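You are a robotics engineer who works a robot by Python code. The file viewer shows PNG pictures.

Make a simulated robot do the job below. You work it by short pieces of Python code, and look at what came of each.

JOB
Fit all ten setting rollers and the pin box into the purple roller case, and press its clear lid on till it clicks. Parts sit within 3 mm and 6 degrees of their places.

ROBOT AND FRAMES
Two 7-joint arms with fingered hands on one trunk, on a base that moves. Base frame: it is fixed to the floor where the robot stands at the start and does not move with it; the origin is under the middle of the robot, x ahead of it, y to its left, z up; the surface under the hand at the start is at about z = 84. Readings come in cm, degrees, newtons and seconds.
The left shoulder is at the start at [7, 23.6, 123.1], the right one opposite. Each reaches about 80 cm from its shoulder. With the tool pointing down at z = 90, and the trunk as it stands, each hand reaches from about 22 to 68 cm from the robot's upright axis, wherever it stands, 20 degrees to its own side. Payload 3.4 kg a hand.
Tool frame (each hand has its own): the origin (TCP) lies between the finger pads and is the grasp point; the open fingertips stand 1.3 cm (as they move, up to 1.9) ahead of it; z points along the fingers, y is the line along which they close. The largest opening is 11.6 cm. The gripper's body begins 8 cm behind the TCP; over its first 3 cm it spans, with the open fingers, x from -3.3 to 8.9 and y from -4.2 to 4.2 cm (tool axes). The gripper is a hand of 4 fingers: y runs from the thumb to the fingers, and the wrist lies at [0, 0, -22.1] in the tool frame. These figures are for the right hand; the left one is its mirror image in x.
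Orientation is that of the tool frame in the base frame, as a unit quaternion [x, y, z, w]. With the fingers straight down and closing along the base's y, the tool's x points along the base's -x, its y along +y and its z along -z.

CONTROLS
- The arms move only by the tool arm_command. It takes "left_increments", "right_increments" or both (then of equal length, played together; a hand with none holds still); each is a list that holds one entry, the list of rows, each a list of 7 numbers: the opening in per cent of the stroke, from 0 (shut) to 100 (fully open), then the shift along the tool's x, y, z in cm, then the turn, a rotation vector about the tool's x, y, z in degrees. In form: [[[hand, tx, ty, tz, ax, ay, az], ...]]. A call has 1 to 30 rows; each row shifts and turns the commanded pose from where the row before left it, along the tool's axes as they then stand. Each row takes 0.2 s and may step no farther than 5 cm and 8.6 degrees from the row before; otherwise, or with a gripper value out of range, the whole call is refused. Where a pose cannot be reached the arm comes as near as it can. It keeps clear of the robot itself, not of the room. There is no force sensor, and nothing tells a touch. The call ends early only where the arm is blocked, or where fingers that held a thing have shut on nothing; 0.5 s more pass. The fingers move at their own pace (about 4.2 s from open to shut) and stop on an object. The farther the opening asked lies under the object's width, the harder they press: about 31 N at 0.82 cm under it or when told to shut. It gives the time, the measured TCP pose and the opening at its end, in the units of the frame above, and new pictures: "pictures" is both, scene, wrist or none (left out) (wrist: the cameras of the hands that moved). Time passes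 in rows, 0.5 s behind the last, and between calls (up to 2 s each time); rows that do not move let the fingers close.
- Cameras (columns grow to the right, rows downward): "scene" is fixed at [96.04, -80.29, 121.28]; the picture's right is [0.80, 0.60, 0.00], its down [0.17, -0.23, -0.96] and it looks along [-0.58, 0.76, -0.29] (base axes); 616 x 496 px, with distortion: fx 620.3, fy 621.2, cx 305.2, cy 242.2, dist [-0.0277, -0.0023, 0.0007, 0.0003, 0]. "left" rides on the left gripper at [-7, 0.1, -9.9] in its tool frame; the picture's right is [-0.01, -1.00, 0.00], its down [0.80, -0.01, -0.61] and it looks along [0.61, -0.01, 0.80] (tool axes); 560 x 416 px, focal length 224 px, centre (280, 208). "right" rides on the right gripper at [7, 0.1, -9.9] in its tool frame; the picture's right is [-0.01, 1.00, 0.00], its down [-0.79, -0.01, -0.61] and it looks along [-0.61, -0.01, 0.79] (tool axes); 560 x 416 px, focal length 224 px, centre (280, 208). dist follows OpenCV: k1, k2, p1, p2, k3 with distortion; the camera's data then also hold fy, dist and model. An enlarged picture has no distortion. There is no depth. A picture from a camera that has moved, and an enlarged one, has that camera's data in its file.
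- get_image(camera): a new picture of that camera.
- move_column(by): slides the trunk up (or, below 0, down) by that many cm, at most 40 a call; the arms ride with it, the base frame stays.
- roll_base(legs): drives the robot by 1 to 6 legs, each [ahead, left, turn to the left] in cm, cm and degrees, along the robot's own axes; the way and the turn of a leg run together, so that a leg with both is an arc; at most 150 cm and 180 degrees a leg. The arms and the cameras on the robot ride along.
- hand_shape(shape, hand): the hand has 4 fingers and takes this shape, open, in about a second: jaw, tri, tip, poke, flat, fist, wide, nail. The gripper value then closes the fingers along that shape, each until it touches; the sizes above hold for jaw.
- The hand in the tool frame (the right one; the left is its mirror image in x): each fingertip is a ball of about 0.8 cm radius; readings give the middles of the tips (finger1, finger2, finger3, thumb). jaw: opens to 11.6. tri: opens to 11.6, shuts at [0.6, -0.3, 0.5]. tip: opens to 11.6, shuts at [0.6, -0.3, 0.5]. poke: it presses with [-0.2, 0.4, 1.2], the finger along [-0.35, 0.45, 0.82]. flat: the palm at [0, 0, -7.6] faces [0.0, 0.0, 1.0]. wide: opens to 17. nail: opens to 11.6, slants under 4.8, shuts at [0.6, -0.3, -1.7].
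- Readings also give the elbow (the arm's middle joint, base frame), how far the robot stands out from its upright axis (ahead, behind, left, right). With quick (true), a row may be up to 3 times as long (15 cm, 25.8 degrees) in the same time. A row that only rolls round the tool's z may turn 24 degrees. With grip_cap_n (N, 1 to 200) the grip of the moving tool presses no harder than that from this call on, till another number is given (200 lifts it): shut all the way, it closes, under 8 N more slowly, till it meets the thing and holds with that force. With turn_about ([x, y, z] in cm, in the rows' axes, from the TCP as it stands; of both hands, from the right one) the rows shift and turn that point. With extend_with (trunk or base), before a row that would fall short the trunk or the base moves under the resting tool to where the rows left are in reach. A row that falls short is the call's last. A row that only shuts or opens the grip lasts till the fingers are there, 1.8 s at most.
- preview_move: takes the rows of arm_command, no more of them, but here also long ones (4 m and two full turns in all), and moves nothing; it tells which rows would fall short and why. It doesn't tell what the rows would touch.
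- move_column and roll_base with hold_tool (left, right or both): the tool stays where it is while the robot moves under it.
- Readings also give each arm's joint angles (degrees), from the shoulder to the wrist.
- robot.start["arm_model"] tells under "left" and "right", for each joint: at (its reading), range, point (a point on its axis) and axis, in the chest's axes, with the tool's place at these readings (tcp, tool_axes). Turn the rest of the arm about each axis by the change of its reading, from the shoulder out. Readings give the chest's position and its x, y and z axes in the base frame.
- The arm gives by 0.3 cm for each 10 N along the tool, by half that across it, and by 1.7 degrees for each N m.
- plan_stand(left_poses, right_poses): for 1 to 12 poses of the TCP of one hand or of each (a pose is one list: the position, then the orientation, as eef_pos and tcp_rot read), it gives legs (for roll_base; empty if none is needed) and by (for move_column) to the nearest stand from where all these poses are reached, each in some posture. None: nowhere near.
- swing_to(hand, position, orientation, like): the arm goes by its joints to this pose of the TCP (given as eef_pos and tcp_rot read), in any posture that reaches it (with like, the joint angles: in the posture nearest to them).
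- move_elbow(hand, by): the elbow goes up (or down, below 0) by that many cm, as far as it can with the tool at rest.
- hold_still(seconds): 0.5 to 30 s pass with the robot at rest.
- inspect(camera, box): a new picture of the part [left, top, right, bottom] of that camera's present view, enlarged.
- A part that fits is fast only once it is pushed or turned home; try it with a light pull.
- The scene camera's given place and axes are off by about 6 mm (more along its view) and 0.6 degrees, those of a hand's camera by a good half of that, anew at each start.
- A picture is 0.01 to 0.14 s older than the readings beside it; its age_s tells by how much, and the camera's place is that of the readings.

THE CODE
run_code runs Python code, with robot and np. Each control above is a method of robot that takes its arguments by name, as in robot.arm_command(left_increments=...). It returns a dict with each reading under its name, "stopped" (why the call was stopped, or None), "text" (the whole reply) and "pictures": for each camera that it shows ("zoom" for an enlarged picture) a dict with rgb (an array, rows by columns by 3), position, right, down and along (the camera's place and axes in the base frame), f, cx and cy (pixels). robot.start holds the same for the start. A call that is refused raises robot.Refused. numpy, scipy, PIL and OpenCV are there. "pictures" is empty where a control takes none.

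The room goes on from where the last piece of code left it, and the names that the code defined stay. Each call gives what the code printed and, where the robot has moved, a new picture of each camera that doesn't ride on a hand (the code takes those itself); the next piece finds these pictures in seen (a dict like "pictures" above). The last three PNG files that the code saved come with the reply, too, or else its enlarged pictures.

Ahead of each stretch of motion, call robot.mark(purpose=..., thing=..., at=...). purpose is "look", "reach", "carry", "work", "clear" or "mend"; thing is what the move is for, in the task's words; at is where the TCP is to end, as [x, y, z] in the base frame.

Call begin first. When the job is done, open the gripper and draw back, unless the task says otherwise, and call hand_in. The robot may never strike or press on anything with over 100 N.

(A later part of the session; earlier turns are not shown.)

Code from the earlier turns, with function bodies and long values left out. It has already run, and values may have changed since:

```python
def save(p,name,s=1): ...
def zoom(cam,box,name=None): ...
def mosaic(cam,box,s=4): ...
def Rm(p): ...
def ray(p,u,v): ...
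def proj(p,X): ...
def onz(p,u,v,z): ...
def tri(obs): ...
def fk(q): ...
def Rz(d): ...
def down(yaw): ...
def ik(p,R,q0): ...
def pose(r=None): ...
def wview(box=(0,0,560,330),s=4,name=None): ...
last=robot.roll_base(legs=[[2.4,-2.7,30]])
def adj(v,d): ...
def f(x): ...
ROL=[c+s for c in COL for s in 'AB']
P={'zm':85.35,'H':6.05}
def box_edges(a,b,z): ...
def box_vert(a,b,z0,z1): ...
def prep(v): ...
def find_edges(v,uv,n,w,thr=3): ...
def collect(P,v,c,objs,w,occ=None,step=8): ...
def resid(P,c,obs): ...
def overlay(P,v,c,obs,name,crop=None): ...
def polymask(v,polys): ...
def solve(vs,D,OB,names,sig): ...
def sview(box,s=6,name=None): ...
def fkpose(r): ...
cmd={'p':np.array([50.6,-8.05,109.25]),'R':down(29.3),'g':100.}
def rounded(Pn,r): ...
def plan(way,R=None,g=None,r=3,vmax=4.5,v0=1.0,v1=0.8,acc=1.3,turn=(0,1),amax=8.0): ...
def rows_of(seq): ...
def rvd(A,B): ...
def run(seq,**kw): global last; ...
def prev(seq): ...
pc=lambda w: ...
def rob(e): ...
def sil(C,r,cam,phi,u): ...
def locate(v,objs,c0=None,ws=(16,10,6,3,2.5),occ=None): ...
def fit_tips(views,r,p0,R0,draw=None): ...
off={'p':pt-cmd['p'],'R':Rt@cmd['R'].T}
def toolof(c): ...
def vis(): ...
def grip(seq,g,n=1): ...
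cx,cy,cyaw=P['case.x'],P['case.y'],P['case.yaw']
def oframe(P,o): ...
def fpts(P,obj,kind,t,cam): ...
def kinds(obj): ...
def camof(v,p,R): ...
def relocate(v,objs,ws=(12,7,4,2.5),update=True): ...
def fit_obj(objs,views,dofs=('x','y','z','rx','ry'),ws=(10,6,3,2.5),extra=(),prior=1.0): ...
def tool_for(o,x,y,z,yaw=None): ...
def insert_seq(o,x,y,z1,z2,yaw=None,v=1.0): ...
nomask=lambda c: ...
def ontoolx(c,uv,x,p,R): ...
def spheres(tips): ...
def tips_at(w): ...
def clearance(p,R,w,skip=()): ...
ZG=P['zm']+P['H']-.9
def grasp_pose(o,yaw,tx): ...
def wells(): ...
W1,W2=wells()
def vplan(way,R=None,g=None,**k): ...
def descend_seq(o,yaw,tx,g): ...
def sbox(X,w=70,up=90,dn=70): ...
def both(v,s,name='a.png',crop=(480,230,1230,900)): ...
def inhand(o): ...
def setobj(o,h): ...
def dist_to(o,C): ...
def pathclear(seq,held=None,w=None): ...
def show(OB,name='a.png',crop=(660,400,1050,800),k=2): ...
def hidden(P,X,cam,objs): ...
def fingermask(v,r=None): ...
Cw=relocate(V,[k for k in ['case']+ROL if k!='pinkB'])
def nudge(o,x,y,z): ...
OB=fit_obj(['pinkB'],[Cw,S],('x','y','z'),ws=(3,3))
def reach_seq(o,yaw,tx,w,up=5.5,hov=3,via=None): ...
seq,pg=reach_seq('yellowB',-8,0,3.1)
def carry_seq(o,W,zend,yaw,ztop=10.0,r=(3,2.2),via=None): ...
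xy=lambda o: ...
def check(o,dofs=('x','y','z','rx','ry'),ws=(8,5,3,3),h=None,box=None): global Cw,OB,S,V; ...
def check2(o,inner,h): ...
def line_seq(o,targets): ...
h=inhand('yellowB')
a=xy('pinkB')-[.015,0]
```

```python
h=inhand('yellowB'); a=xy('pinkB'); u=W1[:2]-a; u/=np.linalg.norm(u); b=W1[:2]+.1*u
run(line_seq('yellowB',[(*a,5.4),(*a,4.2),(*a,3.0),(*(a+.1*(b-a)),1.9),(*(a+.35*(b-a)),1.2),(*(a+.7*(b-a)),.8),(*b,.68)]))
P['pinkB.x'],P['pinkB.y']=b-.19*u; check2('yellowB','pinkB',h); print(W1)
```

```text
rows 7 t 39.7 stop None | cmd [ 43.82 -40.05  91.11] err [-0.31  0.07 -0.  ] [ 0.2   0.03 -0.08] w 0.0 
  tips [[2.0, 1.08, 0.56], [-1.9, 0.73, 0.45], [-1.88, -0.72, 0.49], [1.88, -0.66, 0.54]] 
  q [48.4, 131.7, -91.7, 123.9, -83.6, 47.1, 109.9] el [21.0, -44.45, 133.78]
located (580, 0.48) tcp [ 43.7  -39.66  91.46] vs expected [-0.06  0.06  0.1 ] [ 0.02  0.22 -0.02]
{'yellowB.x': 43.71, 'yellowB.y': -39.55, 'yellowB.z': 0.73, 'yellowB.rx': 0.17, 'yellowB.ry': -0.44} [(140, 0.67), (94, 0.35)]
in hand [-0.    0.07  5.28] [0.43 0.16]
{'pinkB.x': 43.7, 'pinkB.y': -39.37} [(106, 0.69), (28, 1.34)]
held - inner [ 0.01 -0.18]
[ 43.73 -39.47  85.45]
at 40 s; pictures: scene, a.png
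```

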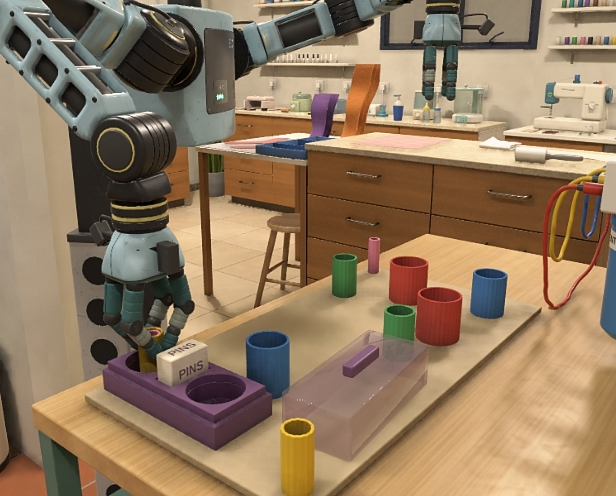

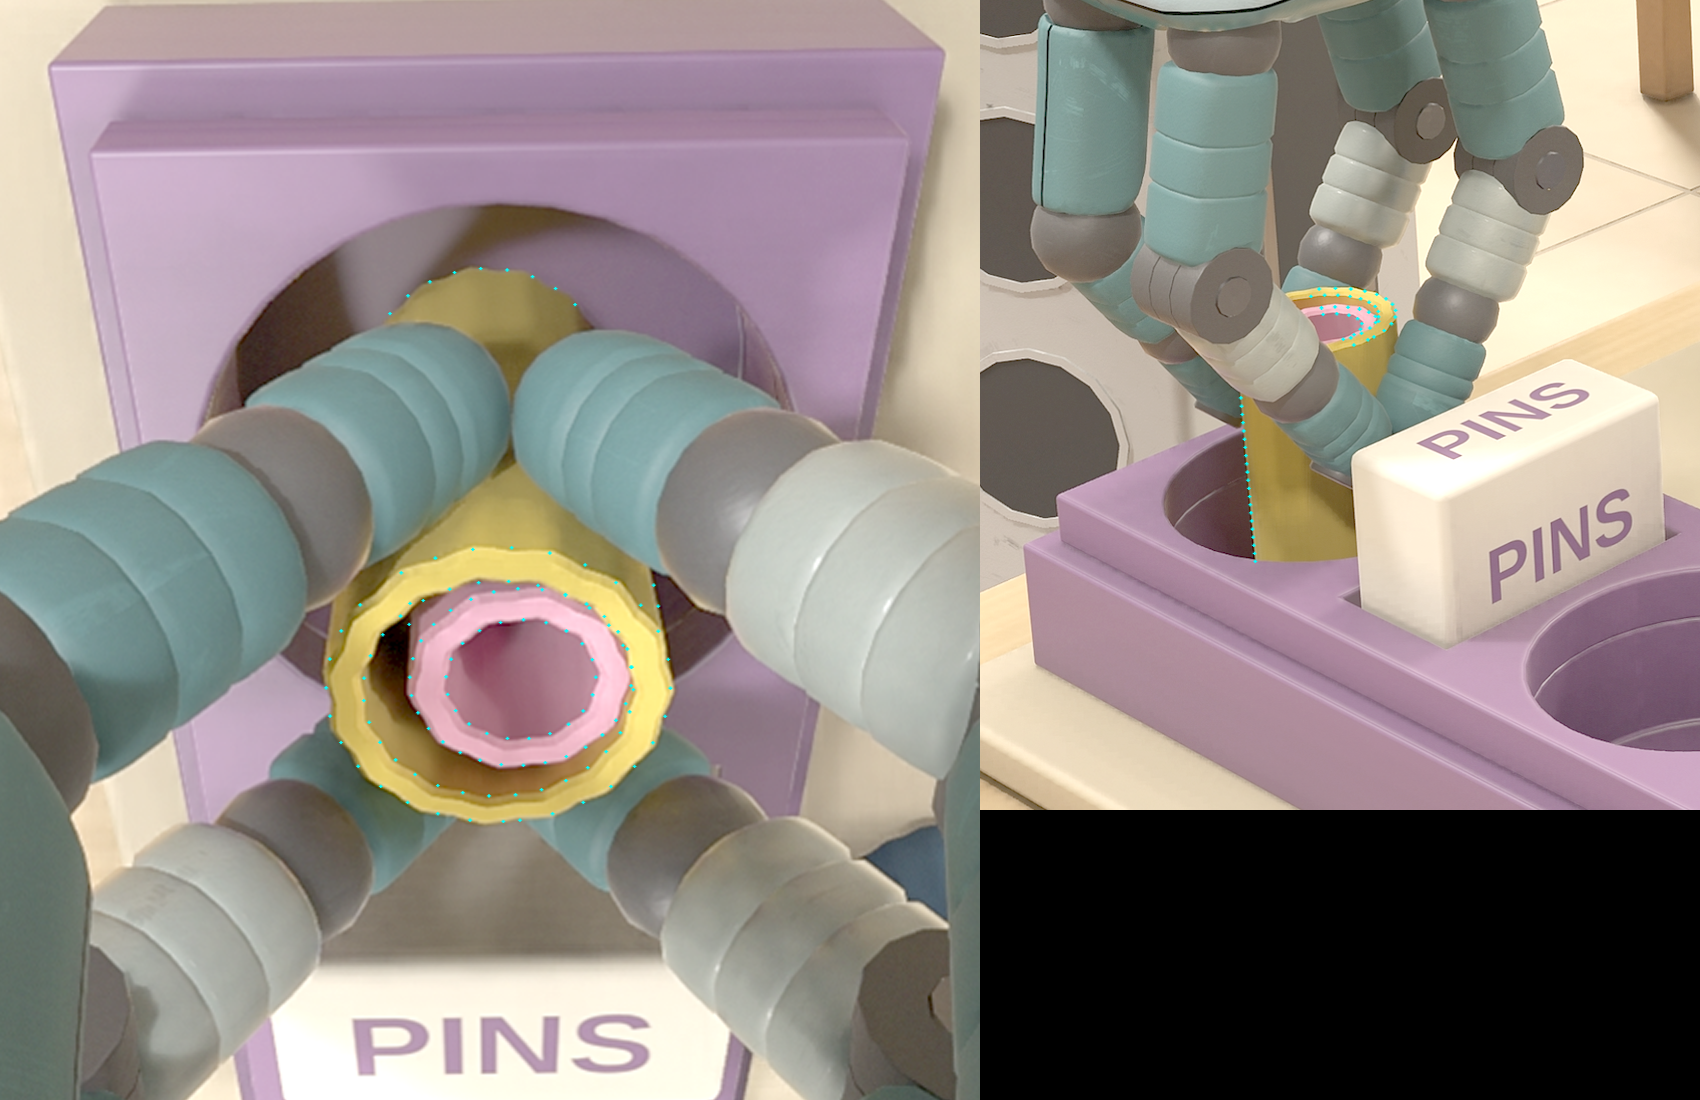

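```python
def stack(objs,W,box=None):
    global V,S,Cw,OB
    for o in objs: P.update({o+'.rx':0,o+'.ry':0,o+'.z':.5})
    V=wview((0,0,560,330),3); S=sview(box or sbox(W+[0,0,3.5],60,70,65),6); Cw=relocate(V,[k for k in ['case']+ROL if k not in objs])
    OB=fit_obj(objs,[Cw,S],('x','y'),ws=(6,4,3,3)); show(OB,crop=(560,330,1150,830)); print({o:np.round(xy(o)-W[:2],2).tolist() for o in objs})
run(grip(line_seq('yellowB',[(*(xy('yellowB')+[.02,.02]),.48)]),pc(4.3))); stack(['pinkB','yellowB'],W1)
for yaw in(-10,0,10,20,30): print(yaw,clearance(*grasp_pose('greenB',yaw,0),4.3))
```

```text
rows 2 t 40.7 stop None | cmd [ 43.84 -40.03  90.87] err [-0.26  0.    0.07] [ 0.19 -0.08 -0.08] w 4.39 
  tips [[1.9, 3.03, 0.51], [-1.94, 2.89, 0.42], [-1.92, -3.02, 0.38], [1.91, -2.99, 0.34]] 
  q [48.3, 131.4, -92.1, 123.7, -83.9, 46.6, 110.1] el [21.27, -44.63, 133.57]
located (588, 0.35) tcp [ 43.69 -39.71  91.1 ] vs expected [-0.03 -0.07 -0.12] [-0.09 -0.2  -0.  ]
{'pinkB.x': 43.63, 'pinkB.y': -39.49, 'yellowB.x': 43.67, 'yellowB.y': -39.7} [(319, 0.71), (217, 0.72)]
{'pinkB': [-0.1, -0.02], 'yellowB': [-0.07, -0.23]}
-10 [('lid', 0.35), ('greenB', 0.7), ('redB', 1.13), ('blueB', 10.07)]
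0 [('lid', 0.58), ('greenB', 0.7), ('redB', 0.71), ('blueB', 10.04)]
10 [('redB', 0.48), ('lid', 0.5), ('greenB', 0.7), ('blueB', 10.22)]
20 [('lid', 0.3), ('redB', 0.46), ('greenB', 0.7), ('blueB', 10.59)]
30 [('lid', 0.2), ('redB', 0.66), ('greenB', 0.7), ('blueB', 11.13)]
at 41 s; pictures: scene, a.png
```

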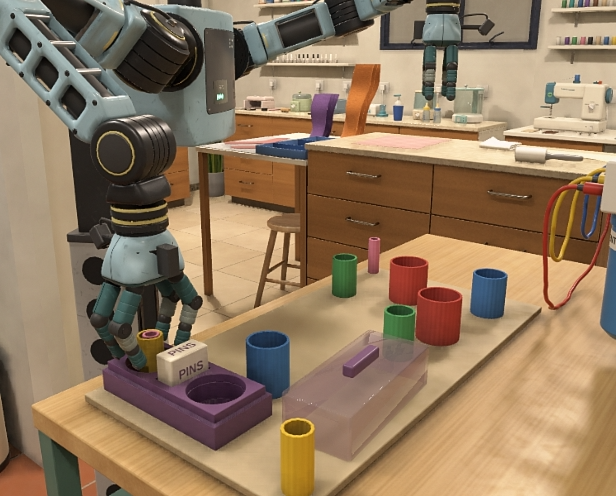

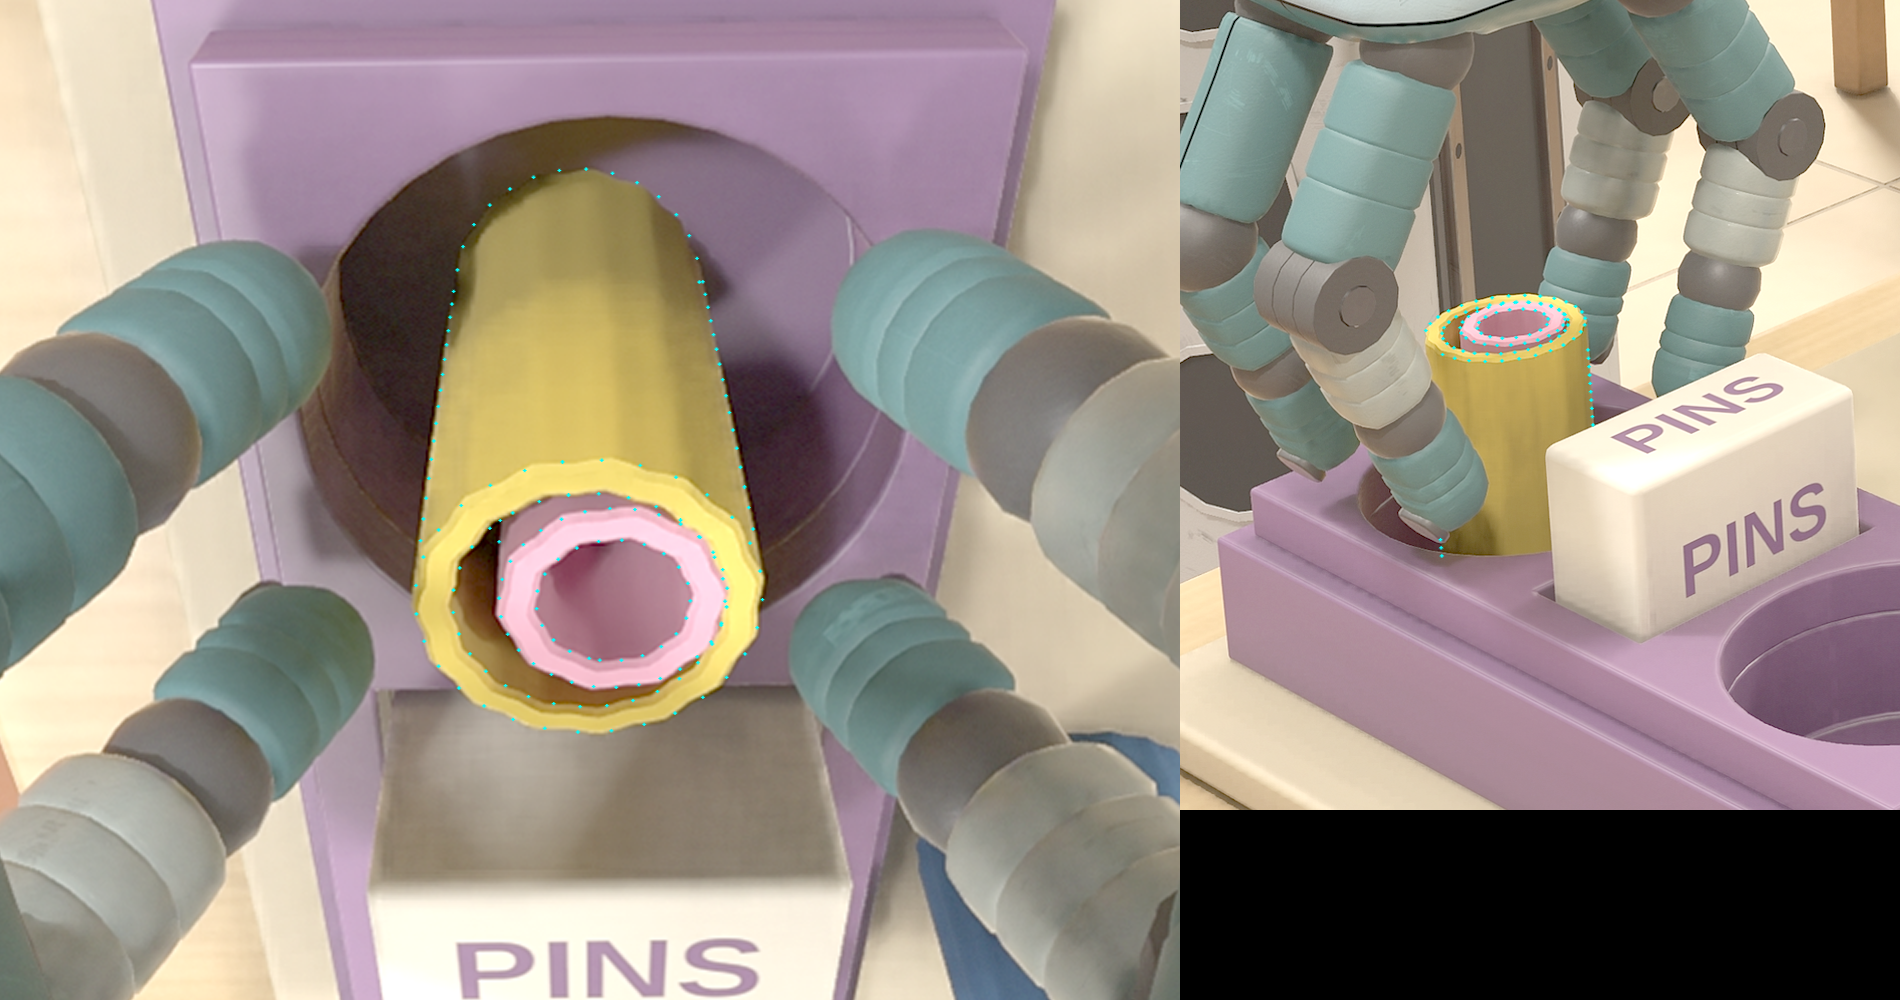

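```python
OFFM={'p':np.array([-.08,.28,.26]),'R':off['R'].copy()}
NAME=lambda o:o[:-1]+' setting roller'
def reach(o,yaw,tx,w,**k):
    global pg
    seq,pg=reach_seq(o,yaw,tx,w,**k); pcs=pathclear(seq); print(pcs,clearance(*grasp_pose(o,yaw,tx),w)); t=prev(seq+[(pg-off['p'],seq[-1][1],seq[-1][2])]); print(t[:300])
    assert t.startswith('every') and min(float(s.split()[1]) for s in pcs)>.35
    robot.mark(purpose='reach',thing=NAME(o),at=list(map(float,pg))); run(seq); check(o,('x','y'),ws=(5,3))
reach('greenA',25,0,4.3)
```

```text
['yellowB 1.2', 'yellowB 1.3', 'yellowB 2.9', 'yellowB 3.3', 'pin 5.4', 'blueB 7.0', 'blueB 9.0', 'greenA 10.7', 'greenA 6.7', 'greenA 3.9', 'greenA 3.6', 'greenA 2.9', 'greenA 1.9', 'greenA 1.4'] [('greenA', 0.7), ('redA', 5.04), ('pinkA', 5.77), ('redB', 12.1)]
every row is in reach
right fingertips at the last pose, as now bent (base frame): [[41.2, 0.7, 90.1], [44.7, 2.2, 90.2], [47.2, -3.1, 90.2], [43.7, -4.8, 90.2]]
rows 14 t 44.0 stop None | cmd [44.4  -1.35 93.5 ] err [-0.21  0.15  0.26] [0.2  0.19 0.19] w 4.25 
  tips [[1.9, 3.03, 0.51], [-1.94, 2.89, 0.42], [-1.93, -2.95, 0.39], [1.93, -2.95, 0.52]] 
  q [47.9, 57.6, -59.9, 129.0, -111.0, 97.7, 158.2] el [42.73, -31.58, 112.68]
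located (446, 0.26) tcp [44.25 -1.28 93.88] vs expected [ 0.   -0.26  0.15] [-0.19  0.14  0.15]
{'greenA.x': 44.25, 'greenA.y': -1.02} [(192, 0.4), (205, 0.37)]
in hand [-0.14  0.24  8.43] [ 0.2  -0.11]
at 44 s; pictures: scene, a.png
```

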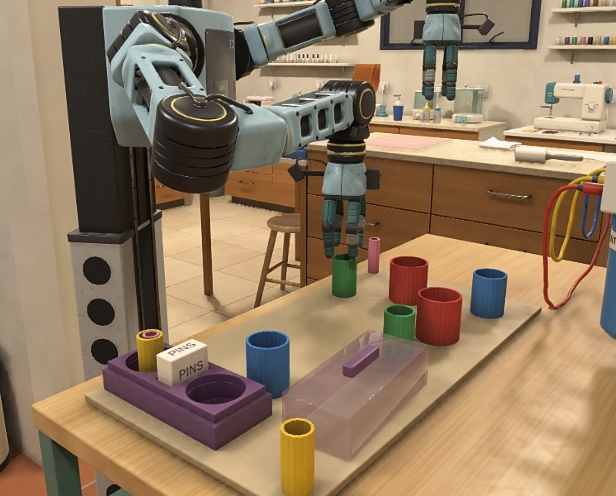

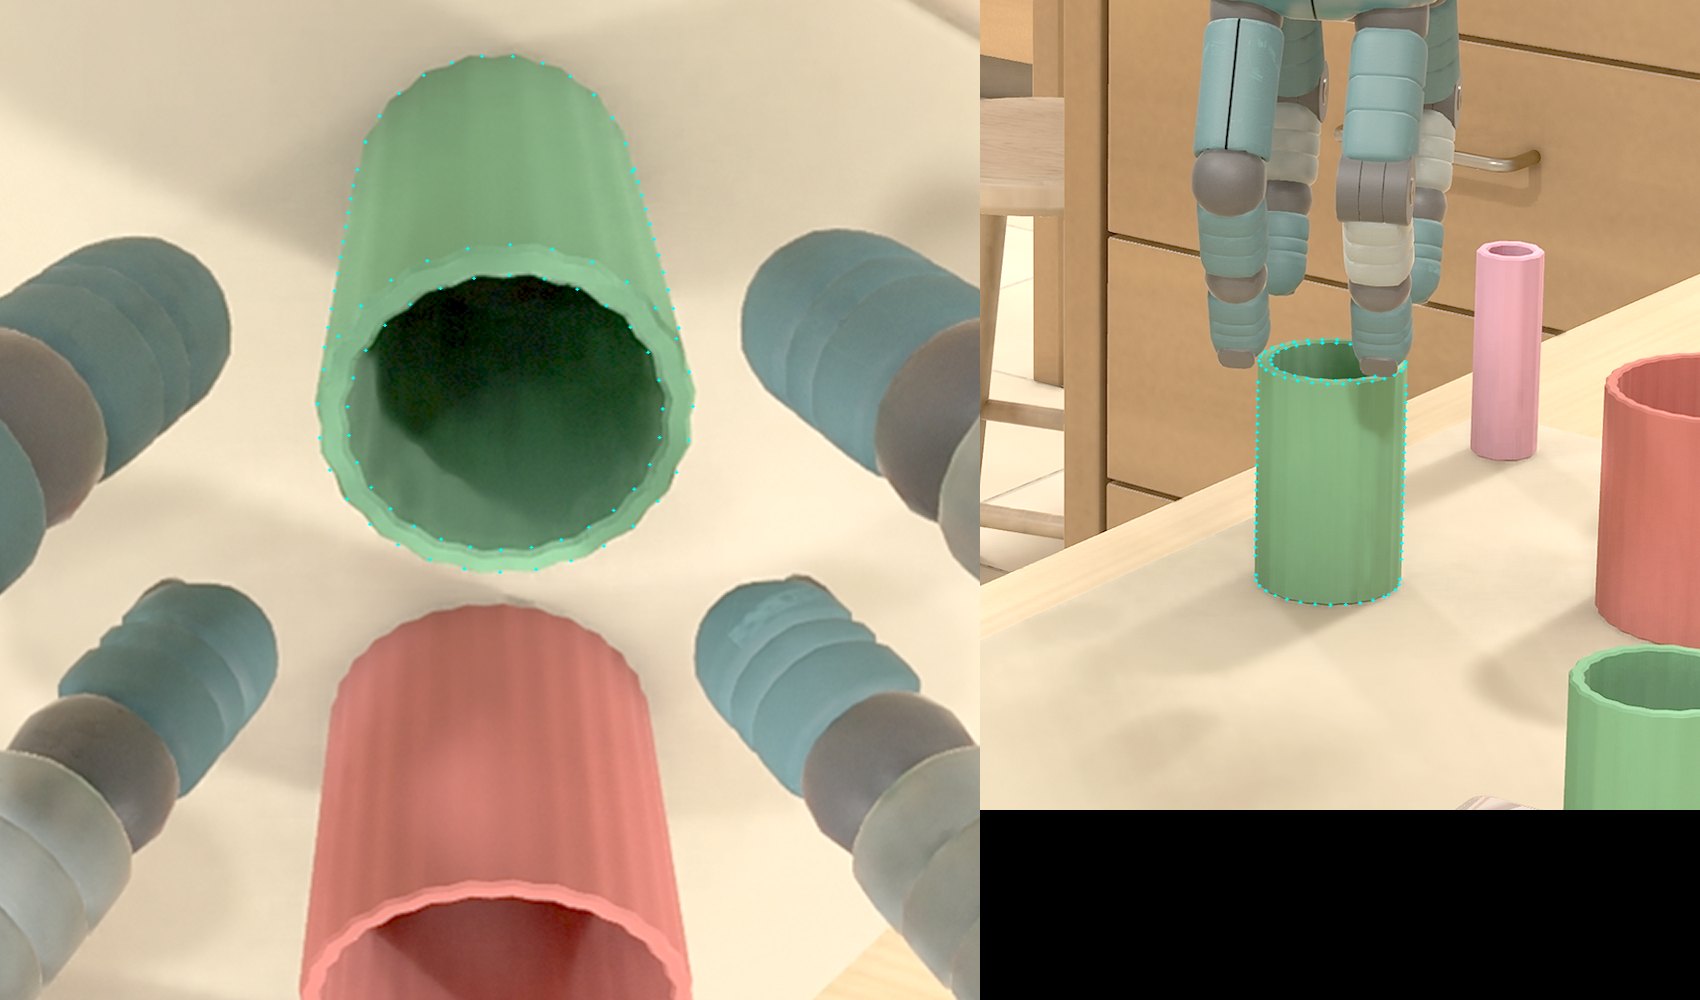

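```python
run(descend_seq('greenA',25,0,0),grip_cap_n=4); check('greenA')
```

```text
rows 5 t 46.5 stop None | cmd [44.4  -1.09 90.35] err [-0.12  0.14  0.19] [0.13 0.35 0.35] w 1.78 
  tips [[1.79, 1.84, 0.54], [-1.97, 1.93, 0.53], [-1.89, -1.66, 0.38], [1.88, -1.46, 0.47]] 
  q [44.9, 56.8, -62.6, 126.5, -115.7, 93.9, 157.1] el [42.53, -31.69, 111.7]
located (532, 0.33) tcp [44.28 -1.04 90.65] vs expected [ 0.03 -0.02 -0.08] [-0.03  0.    0.16]
{'greenA.x': 44.24, 'greenA.y': -0.96, 'greenA.z': 0.07, 'greenA.rx': -0.33, 'greenA.ry': -0.14} [(148, 0.62), (112, 0.52)]
in hand [0.   0.1  5.13] [0.   0.33]
at 47 s; pictures: scene, a.png
```

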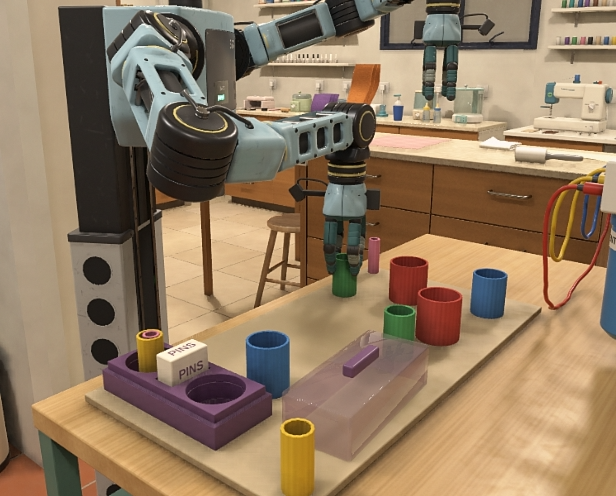

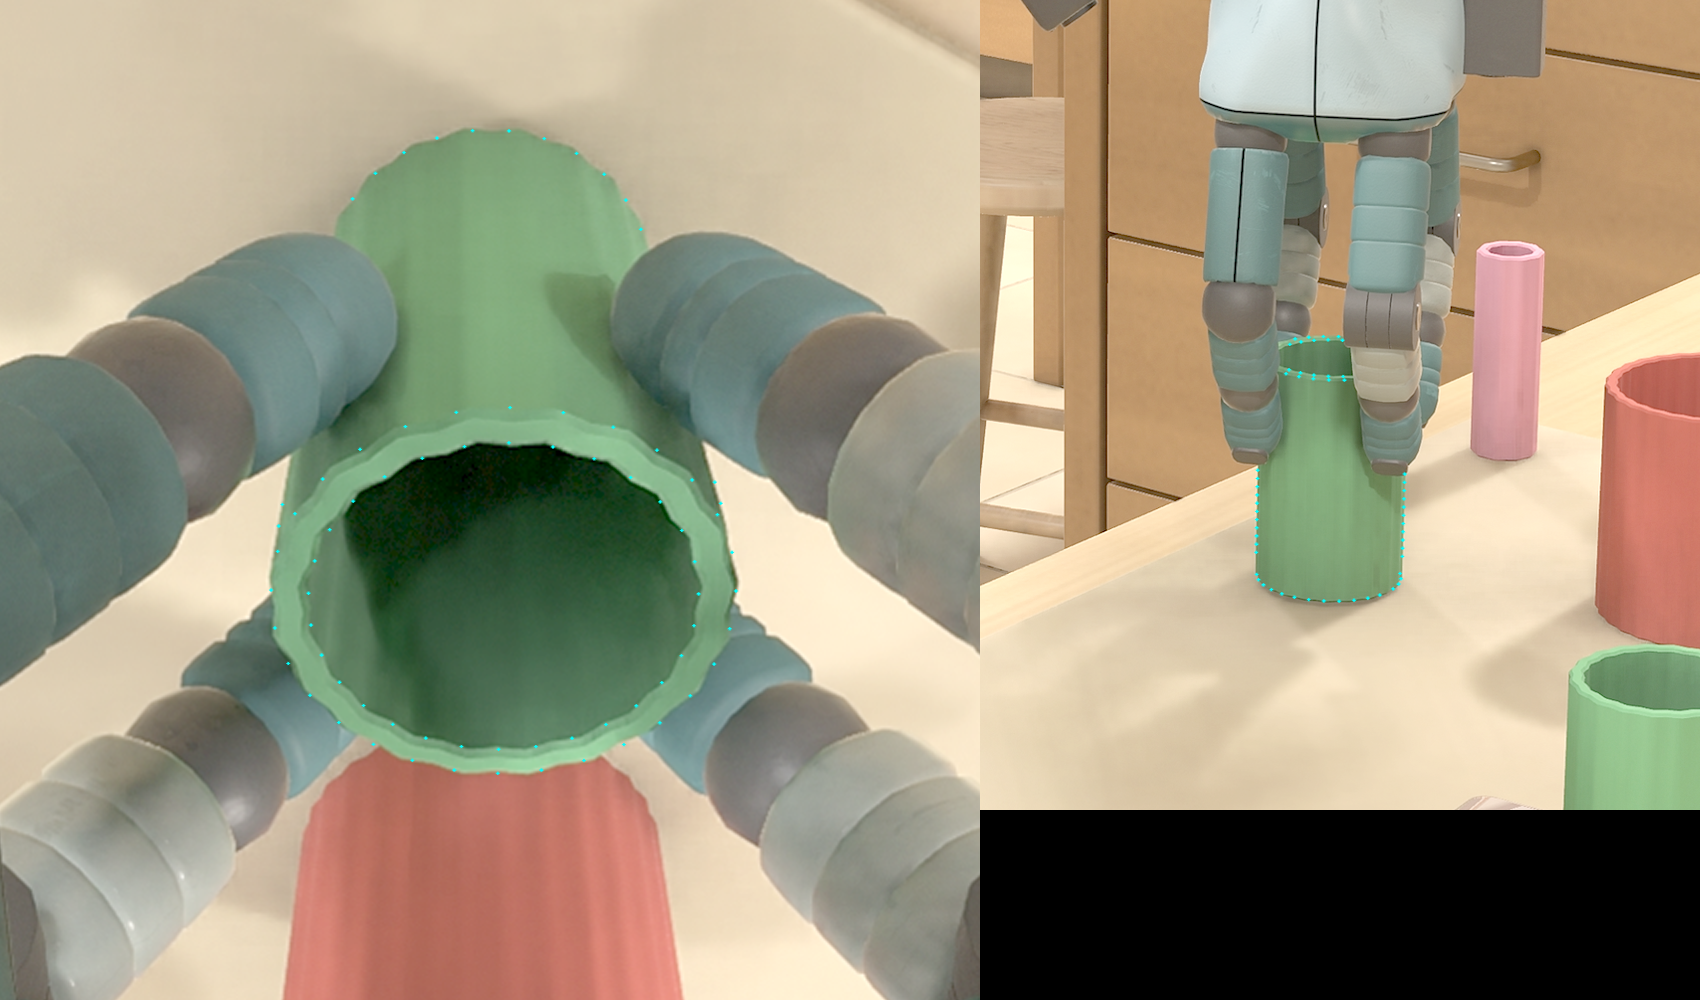

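```python
OFFW=np.array([-.03,.33,.24])
def carry(o,inner,yaw=None,zend=7.15,**k):
    global h
    yaw=cyaw if yaw is None else yaw; tgt=xy(inner) if isinstance(inner,str) else inner
    d=off['p']-OFFW; seq,h=carry_seq(o,tgt+d[:2],zend+d[2]+.12,yaw,**k); seq.append((seq[-1][0]-[0,0,.12],)+seq[-1][1:])
    pcs=pathclear(seq,o,max(.1,last['right_width'])); print(pcs); t=prev(seq); print(t[:60]); assert t.startswith('every')
    robot.mark(purpose='carry',thing=NAME(o),at=[float(tgt[0]),float(tgt[1]),ZG+.5]); run(seq)
    if isinstance(inner,str): check2(o,inner,h)
    else: check(o,h=h); print('held - target',xy(o)-tgt)
carry('greenA','yellowB',r=(6,2.0))
```

```text
['redA 4.7', 'redA 4.7', 'redA 5.3', 'redA 6.4', 'redA 9.1', 'redA 12.0', 'greenB 14.6', 'blueB 13.3', 'blueB 10.5', 'blueB 8.4', 'yellowB 7.0', 'yellowB 4.0', 'pinkB 3.3', 'yellowB 2.3', 'yellowB 1.2', 'yellowB 0.7', 'yellowB 0.6']
right hand would fall short: row 8 (row 8: joint 4 at its en
Traceback (most recent call last):
  File "code41", line 11, in <module>
    carry('greenA','yellowB',r=(6,2.0))
    ~~~~~^^^^^^^^^^^^^^^^^^^^^^^^^^^^^^
  File "code41", line 7, in carry
    pcs=pathclear(seq,o,max(.1,last['right_width'])); print(pcs); t=prev(seq); print(t[:60]); assert t.startswith('every')
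                                                                                                     ~~~~~~~~~~~~^^^^^^^^^
AssertionError
at 47 s; pictures: scene
```

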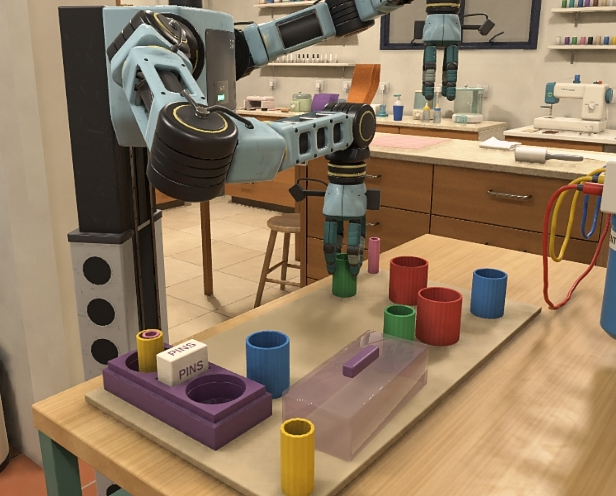

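```python
carry('greenA','yellowB',r=(6,9,2.0),via=[(49.5,-20)])
```

```text
['redA 4.7', 'redA 4.7', 'redA 5.3', 'redA 6.2', 'redA 8.3', 'redA 10.8', 'greenB 11.1', 'greenB 10.9', 'blueB 7.9', 'blueB 5.8', 'blueB 5.3', 'yellowB 4.1', 'pinkB 3.3', 'yellowB 2.4', 'yellowB 1.2', 'yellowB 0.7', 'yellowB 0.6']
every row is in reach
right fingertips at the last pose, as 
rows 17 t 50.4 stop None | cmd [ 43.7  -40.13  97.49] err [-0.2   0.11 -0.05] [0.02 0.19 0.01] w 1.78 
  tips [[1.79, 1.84, 0.54], [-1.97, 1.93, 0.53], [-1.89, -1.66, 0.38], [1.89, -1.49, 0.48]] 
  q [53.9, 140.2, -83.9, 127.0, -77.5, 59.7, 106.1] el [16.99, -43.83, 134.44]
located (682, 0.39) tcp [ 43.64 -39.85  97.68] vs expected [ 0.07  0.22 -0.12] [-0.08 -0.02 -0.26]
{'greenA.x': 43.6, 'greenA.y': -39.77, 'greenA.z': 7.12, 'greenA.rx': -0.72, 'greenA.ry': 0.19} [(145, 0.64), (190, 0.48)]
in hand [0.04 0.09 5.11] [-0.19  0.64]
{'yellowB.x': 43.7, 'yellowB.y': -39.71} [(45, 0.61), (95, 0.35)]
held - inner [-0.09 -0.06]
at 50 s; pictures: scene, a.png
```

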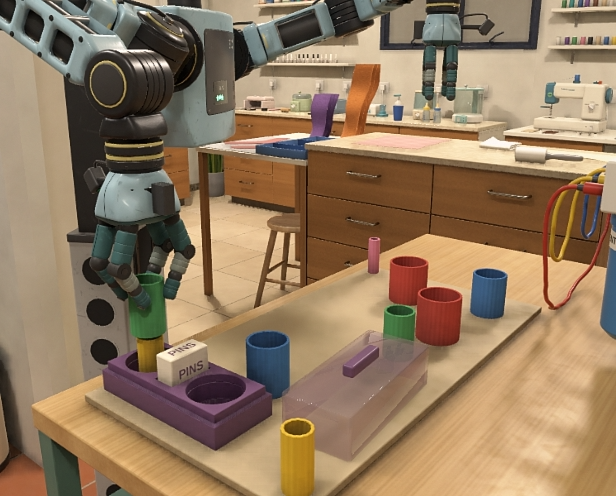

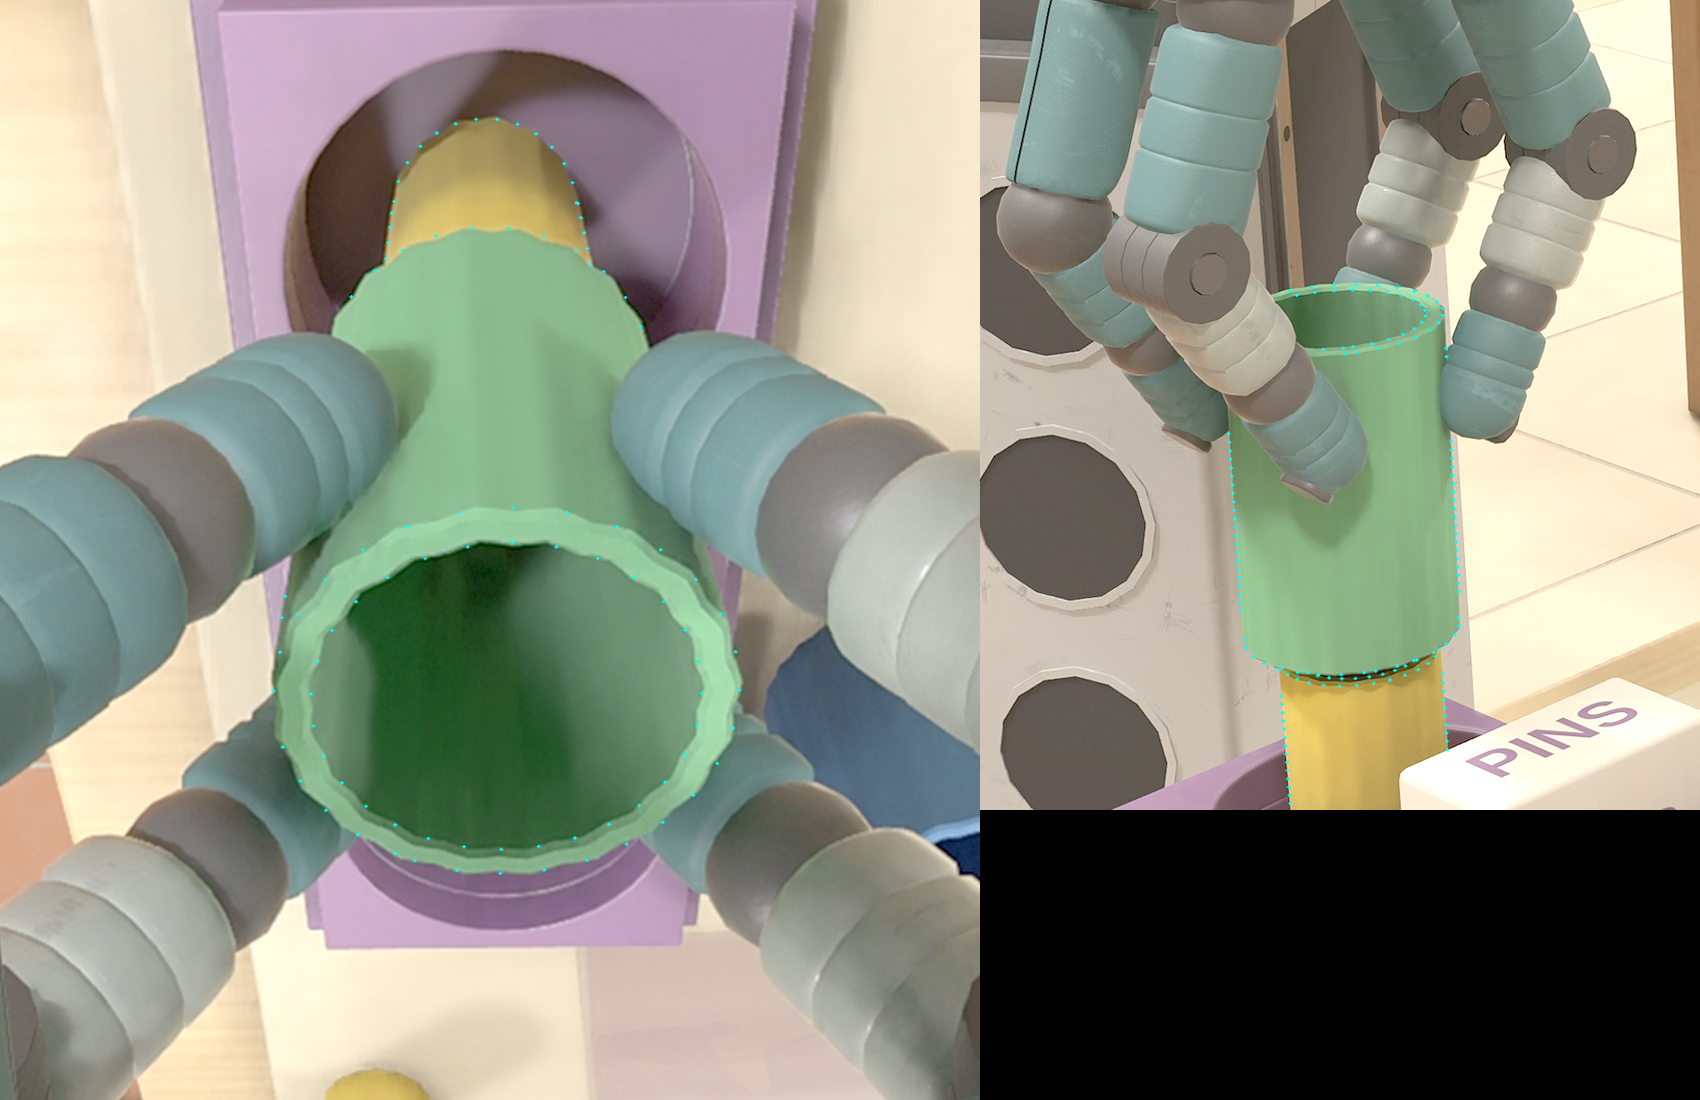

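```python
def sleeve(o,inner,W):
    h=inhand(o); a=xy(inner); z=P[o+'.z']
    run(line_seq(o,[(*a,max(z-.15,6.9)),(*a,6.62),(*a,6.2)])); check2(o,inner,h); h2=inhand(o)
    assert abs(h2[0][2]-h[0][2])<.1 and P[o+'.z']<6.4 and np.linalg.norm(xy(o)-xy(inner))<.22,'caught'
    a=xy(inner); u=W[:2]-a; d=np.linalg.norm(u); u/=d; b=W[:2]+(.06*u if d>.13 else 0)+[.04,0]
    run(line_seq(o,[(*(a+k*(b-a)),z) for k,z in[(0,5.4),(0,4.2),(.1,3.0),(.25,1.9),(.5,1.15),(.85,.78),(1,.68)]]))
    if d>.13: P[inner+'.x'],P[inner+'.y']=W[:2]-.13*u
    check2(o,inner,h2); print('off well',xy(o)-W[:2],xy(inner)-W[:2])
sleeve('greenA','yellowB',W1)
```

```text
rows 3 t 51.4 stop None | cmd [ 43.79 -40.06  96.58] err [-0.28  0.1   0.19] [0.02 0.19 0.01] w 1.73 
  tips [[1.92, 1.73, 0.45], [-1.97, 1.93, 0.53], [-1.89, -1.66, 0.38], [1.84, -1.6, 0.52]] 
  q [53.4, 138.9, -85.0, 126.7, -78.6, 58.3, 106.8] el [17.66, -43.9, 134.56]
located (686, 0.38) tcp [ 43.77 -39.8   96.8 ] vs expected [ 0.03 -0.    0.04] [-0.   -0.01  0.01]
{'greenA.x': 43.74, 'greenA.y': -39.69, 'greenA.z': 6.24, 'greenA.rx': -0.07, 'greenA.ry': 0.25} [(150, 0.59), (190, 0.46)]
in hand [0.04 0.12 5.1 ] [-0.28 -0.  ]
{'yellowB.x': 43.7, 'yellowB.y': -39.72} [(44, 0.6), (50, 0.24)]
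held - inner [0.04 0.03]
rows 7 t 53.2 stop None | cmd [ 43.83 -39.79  91.02] err [-0.07  0.19  0.06] [0.02 0.19 0.01] w 1.73 
  tips [[1.92, 1.73, 0.45], [-1.97, 1.93, 0.53], [-1.89, -1.66, 0.38], [1.84, -1.6, 0.52]] 
  q [52.2, 131.3, -93.2, 124.1, -86.1, 49.9, 111.6] el [20.64, -45.05, 132.43]
located (718, 0.4) tcp [ 43.78 -39.51  91.29] vs expected [-0.03  0.02  0.05] [-0.04  0.02 -0.05]
{'greenA.x': 43.76, 'greenA.y': -39.42, 'greenA.z': 0.7, 'greenA.rx': -0.26, 'greenA.ry': 0.37} [(150, 0.68), (110, 0.37)]
in hand [0.02 0.1  5.14] [-0.37  0.15]
{'yellowB.x': 43.7, 'yellowB.y': -39.61} [(109, 0.6), (63, 0.74)]
held - inner [0.06 0.19]
off well [0.03 0.05] [-0.03 -0.14]
at 53 s; pictures: scene, a.png
```

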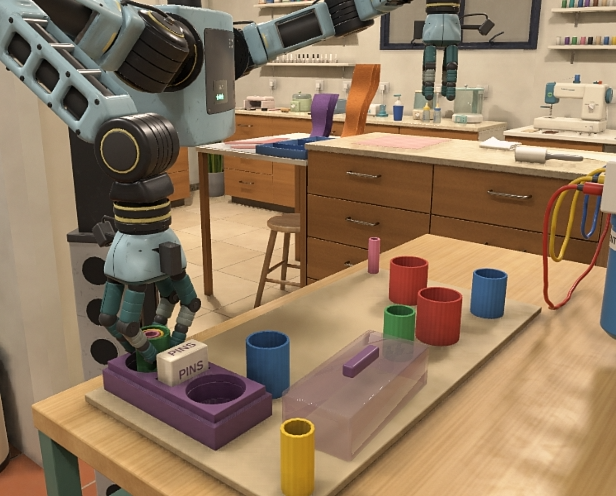

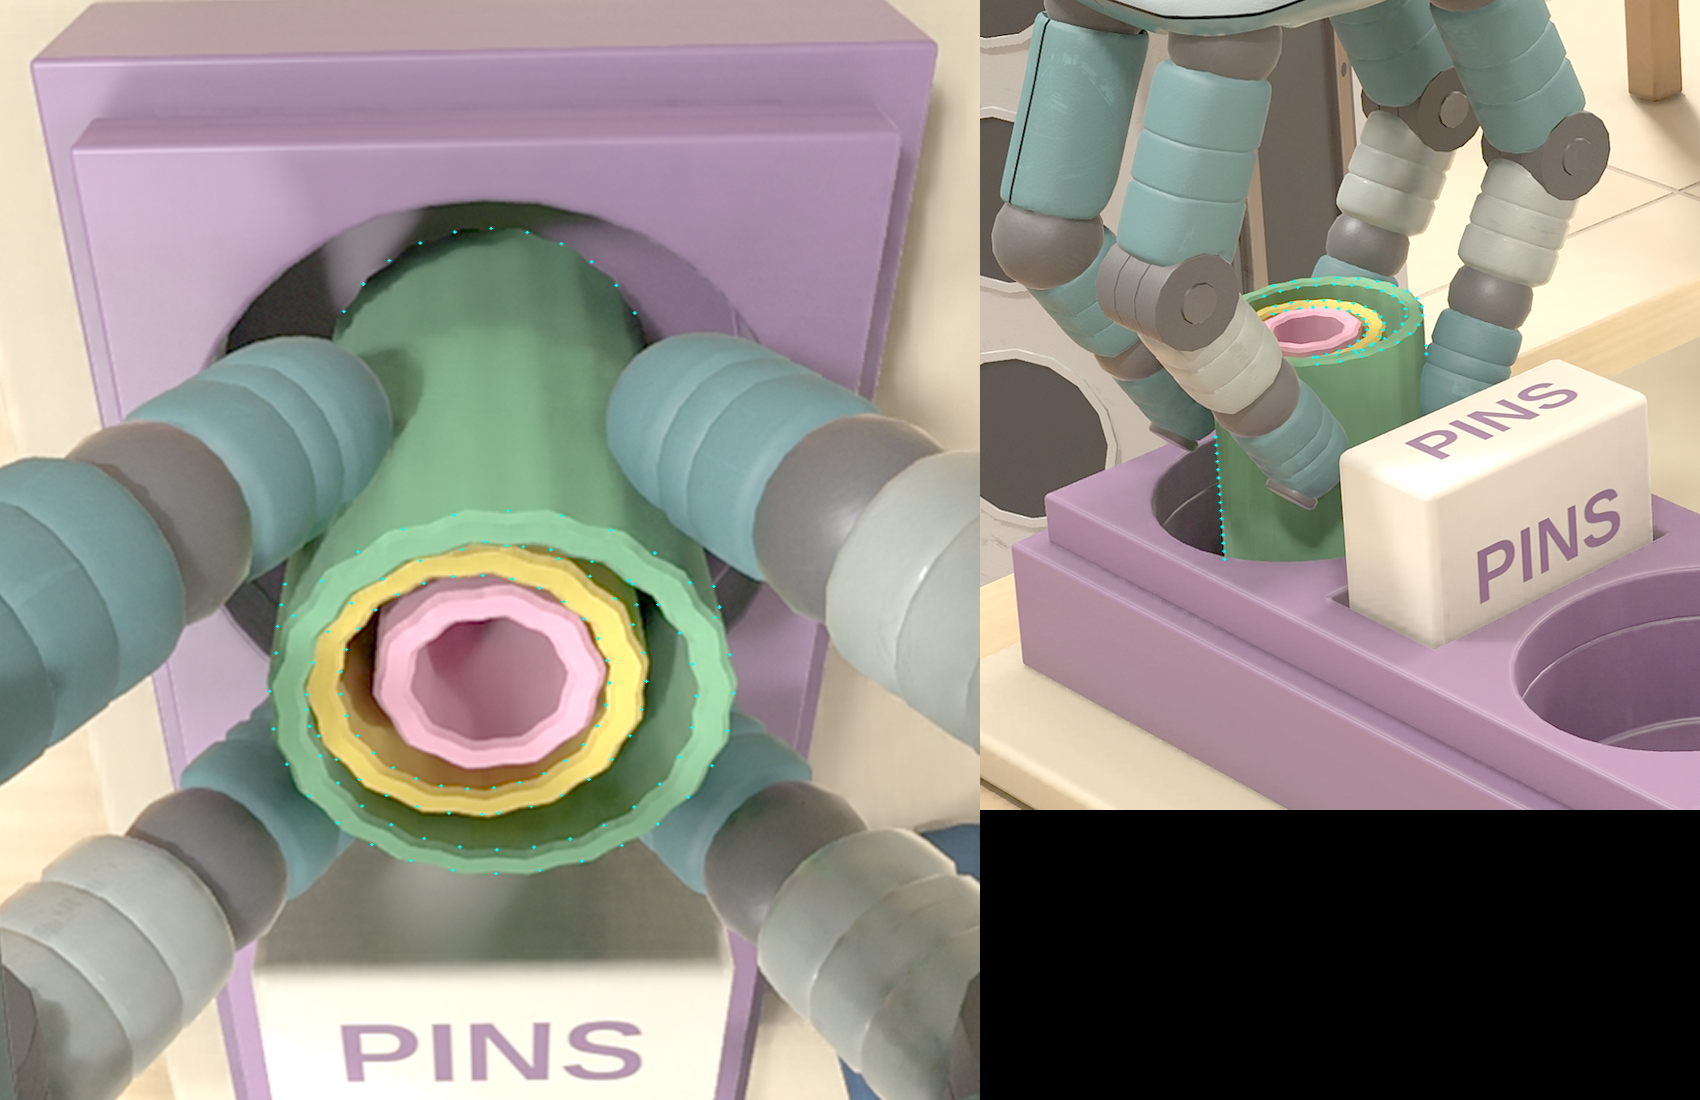

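```python
def release(o,w,objs,W,d=(0,0),z=.5):
    robot.mark(purpose='clear',thing=NAME(o),at=list(map(float,vis()[0]-[0,0,.2])))
    run(grip(line_seq(o,[(*(xy(o)+d),z)]),pc(w))); stack(objs,W)
release('greenA',5.45,['pinkB','yellowB','greenA'],W1,(0,.02))
for yaw in(-10,-5,0,10,20): print(yaw,clearance(*grasp_pose('blueB',yaw,0),5.45))
```

```text
rows 2 t 54.5 stop None | cmd [ 43.83 -39.77  90.82] err [-0.06  0.1   0.07] [0.02 0.19 0.01] w 5.43 
  tips [[1.92, 3.53, 0.54], [-1.93, 3.55, 0.49], [-1.91, -3.51, 0.47], [1.92, -3.56, 0.44]] 
  q [52.1, 131.0, -93.4, 124.1, -86.4, 49.6, 112.1] el [20.94, -45.01, 132.57]
located (623, 0.34) tcp [ 43.83 -39.41  91.1 ] vs expected [0.04 0.08 0.01] [ 0.02 -0.04  0.03]
{'pinkB.x': 43.62, 'pinkB.y': -39.49, 'yellowB.x': 43.75, 'yellowB.y': -39.52, 'greenA.x': 43.82, 'greenA.y': -39.32} [(438, 0.61), (323, 0.68)]
{'pinkB': [-0.11, -0.02], 'yellowB': [0.02, -0.05], 'greenA': [0.09, 0.15]}
-10 [('case', 0.57), ('blueB', 0.7), ('pin', 1.36), ('lid', 3.19)]
-5 [('case', 0.63), ('blueB', 0.7), ('pin', 1.47), ('lid', 3.47)]
0 [('case', 0.66), ('blueB', 0.7), ('pin', 1.66), ('lid', 3.77)]
10 [('case', 0.55), ('blueB', 0.7), ('pin', 2.23), ('lid', 3.58)]
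20 [('case', 0.5), ('blueB', 0.7), ('pin', 2.92), ('lid', 3.02)]
at 55 s; pictures: scene, a.png
```

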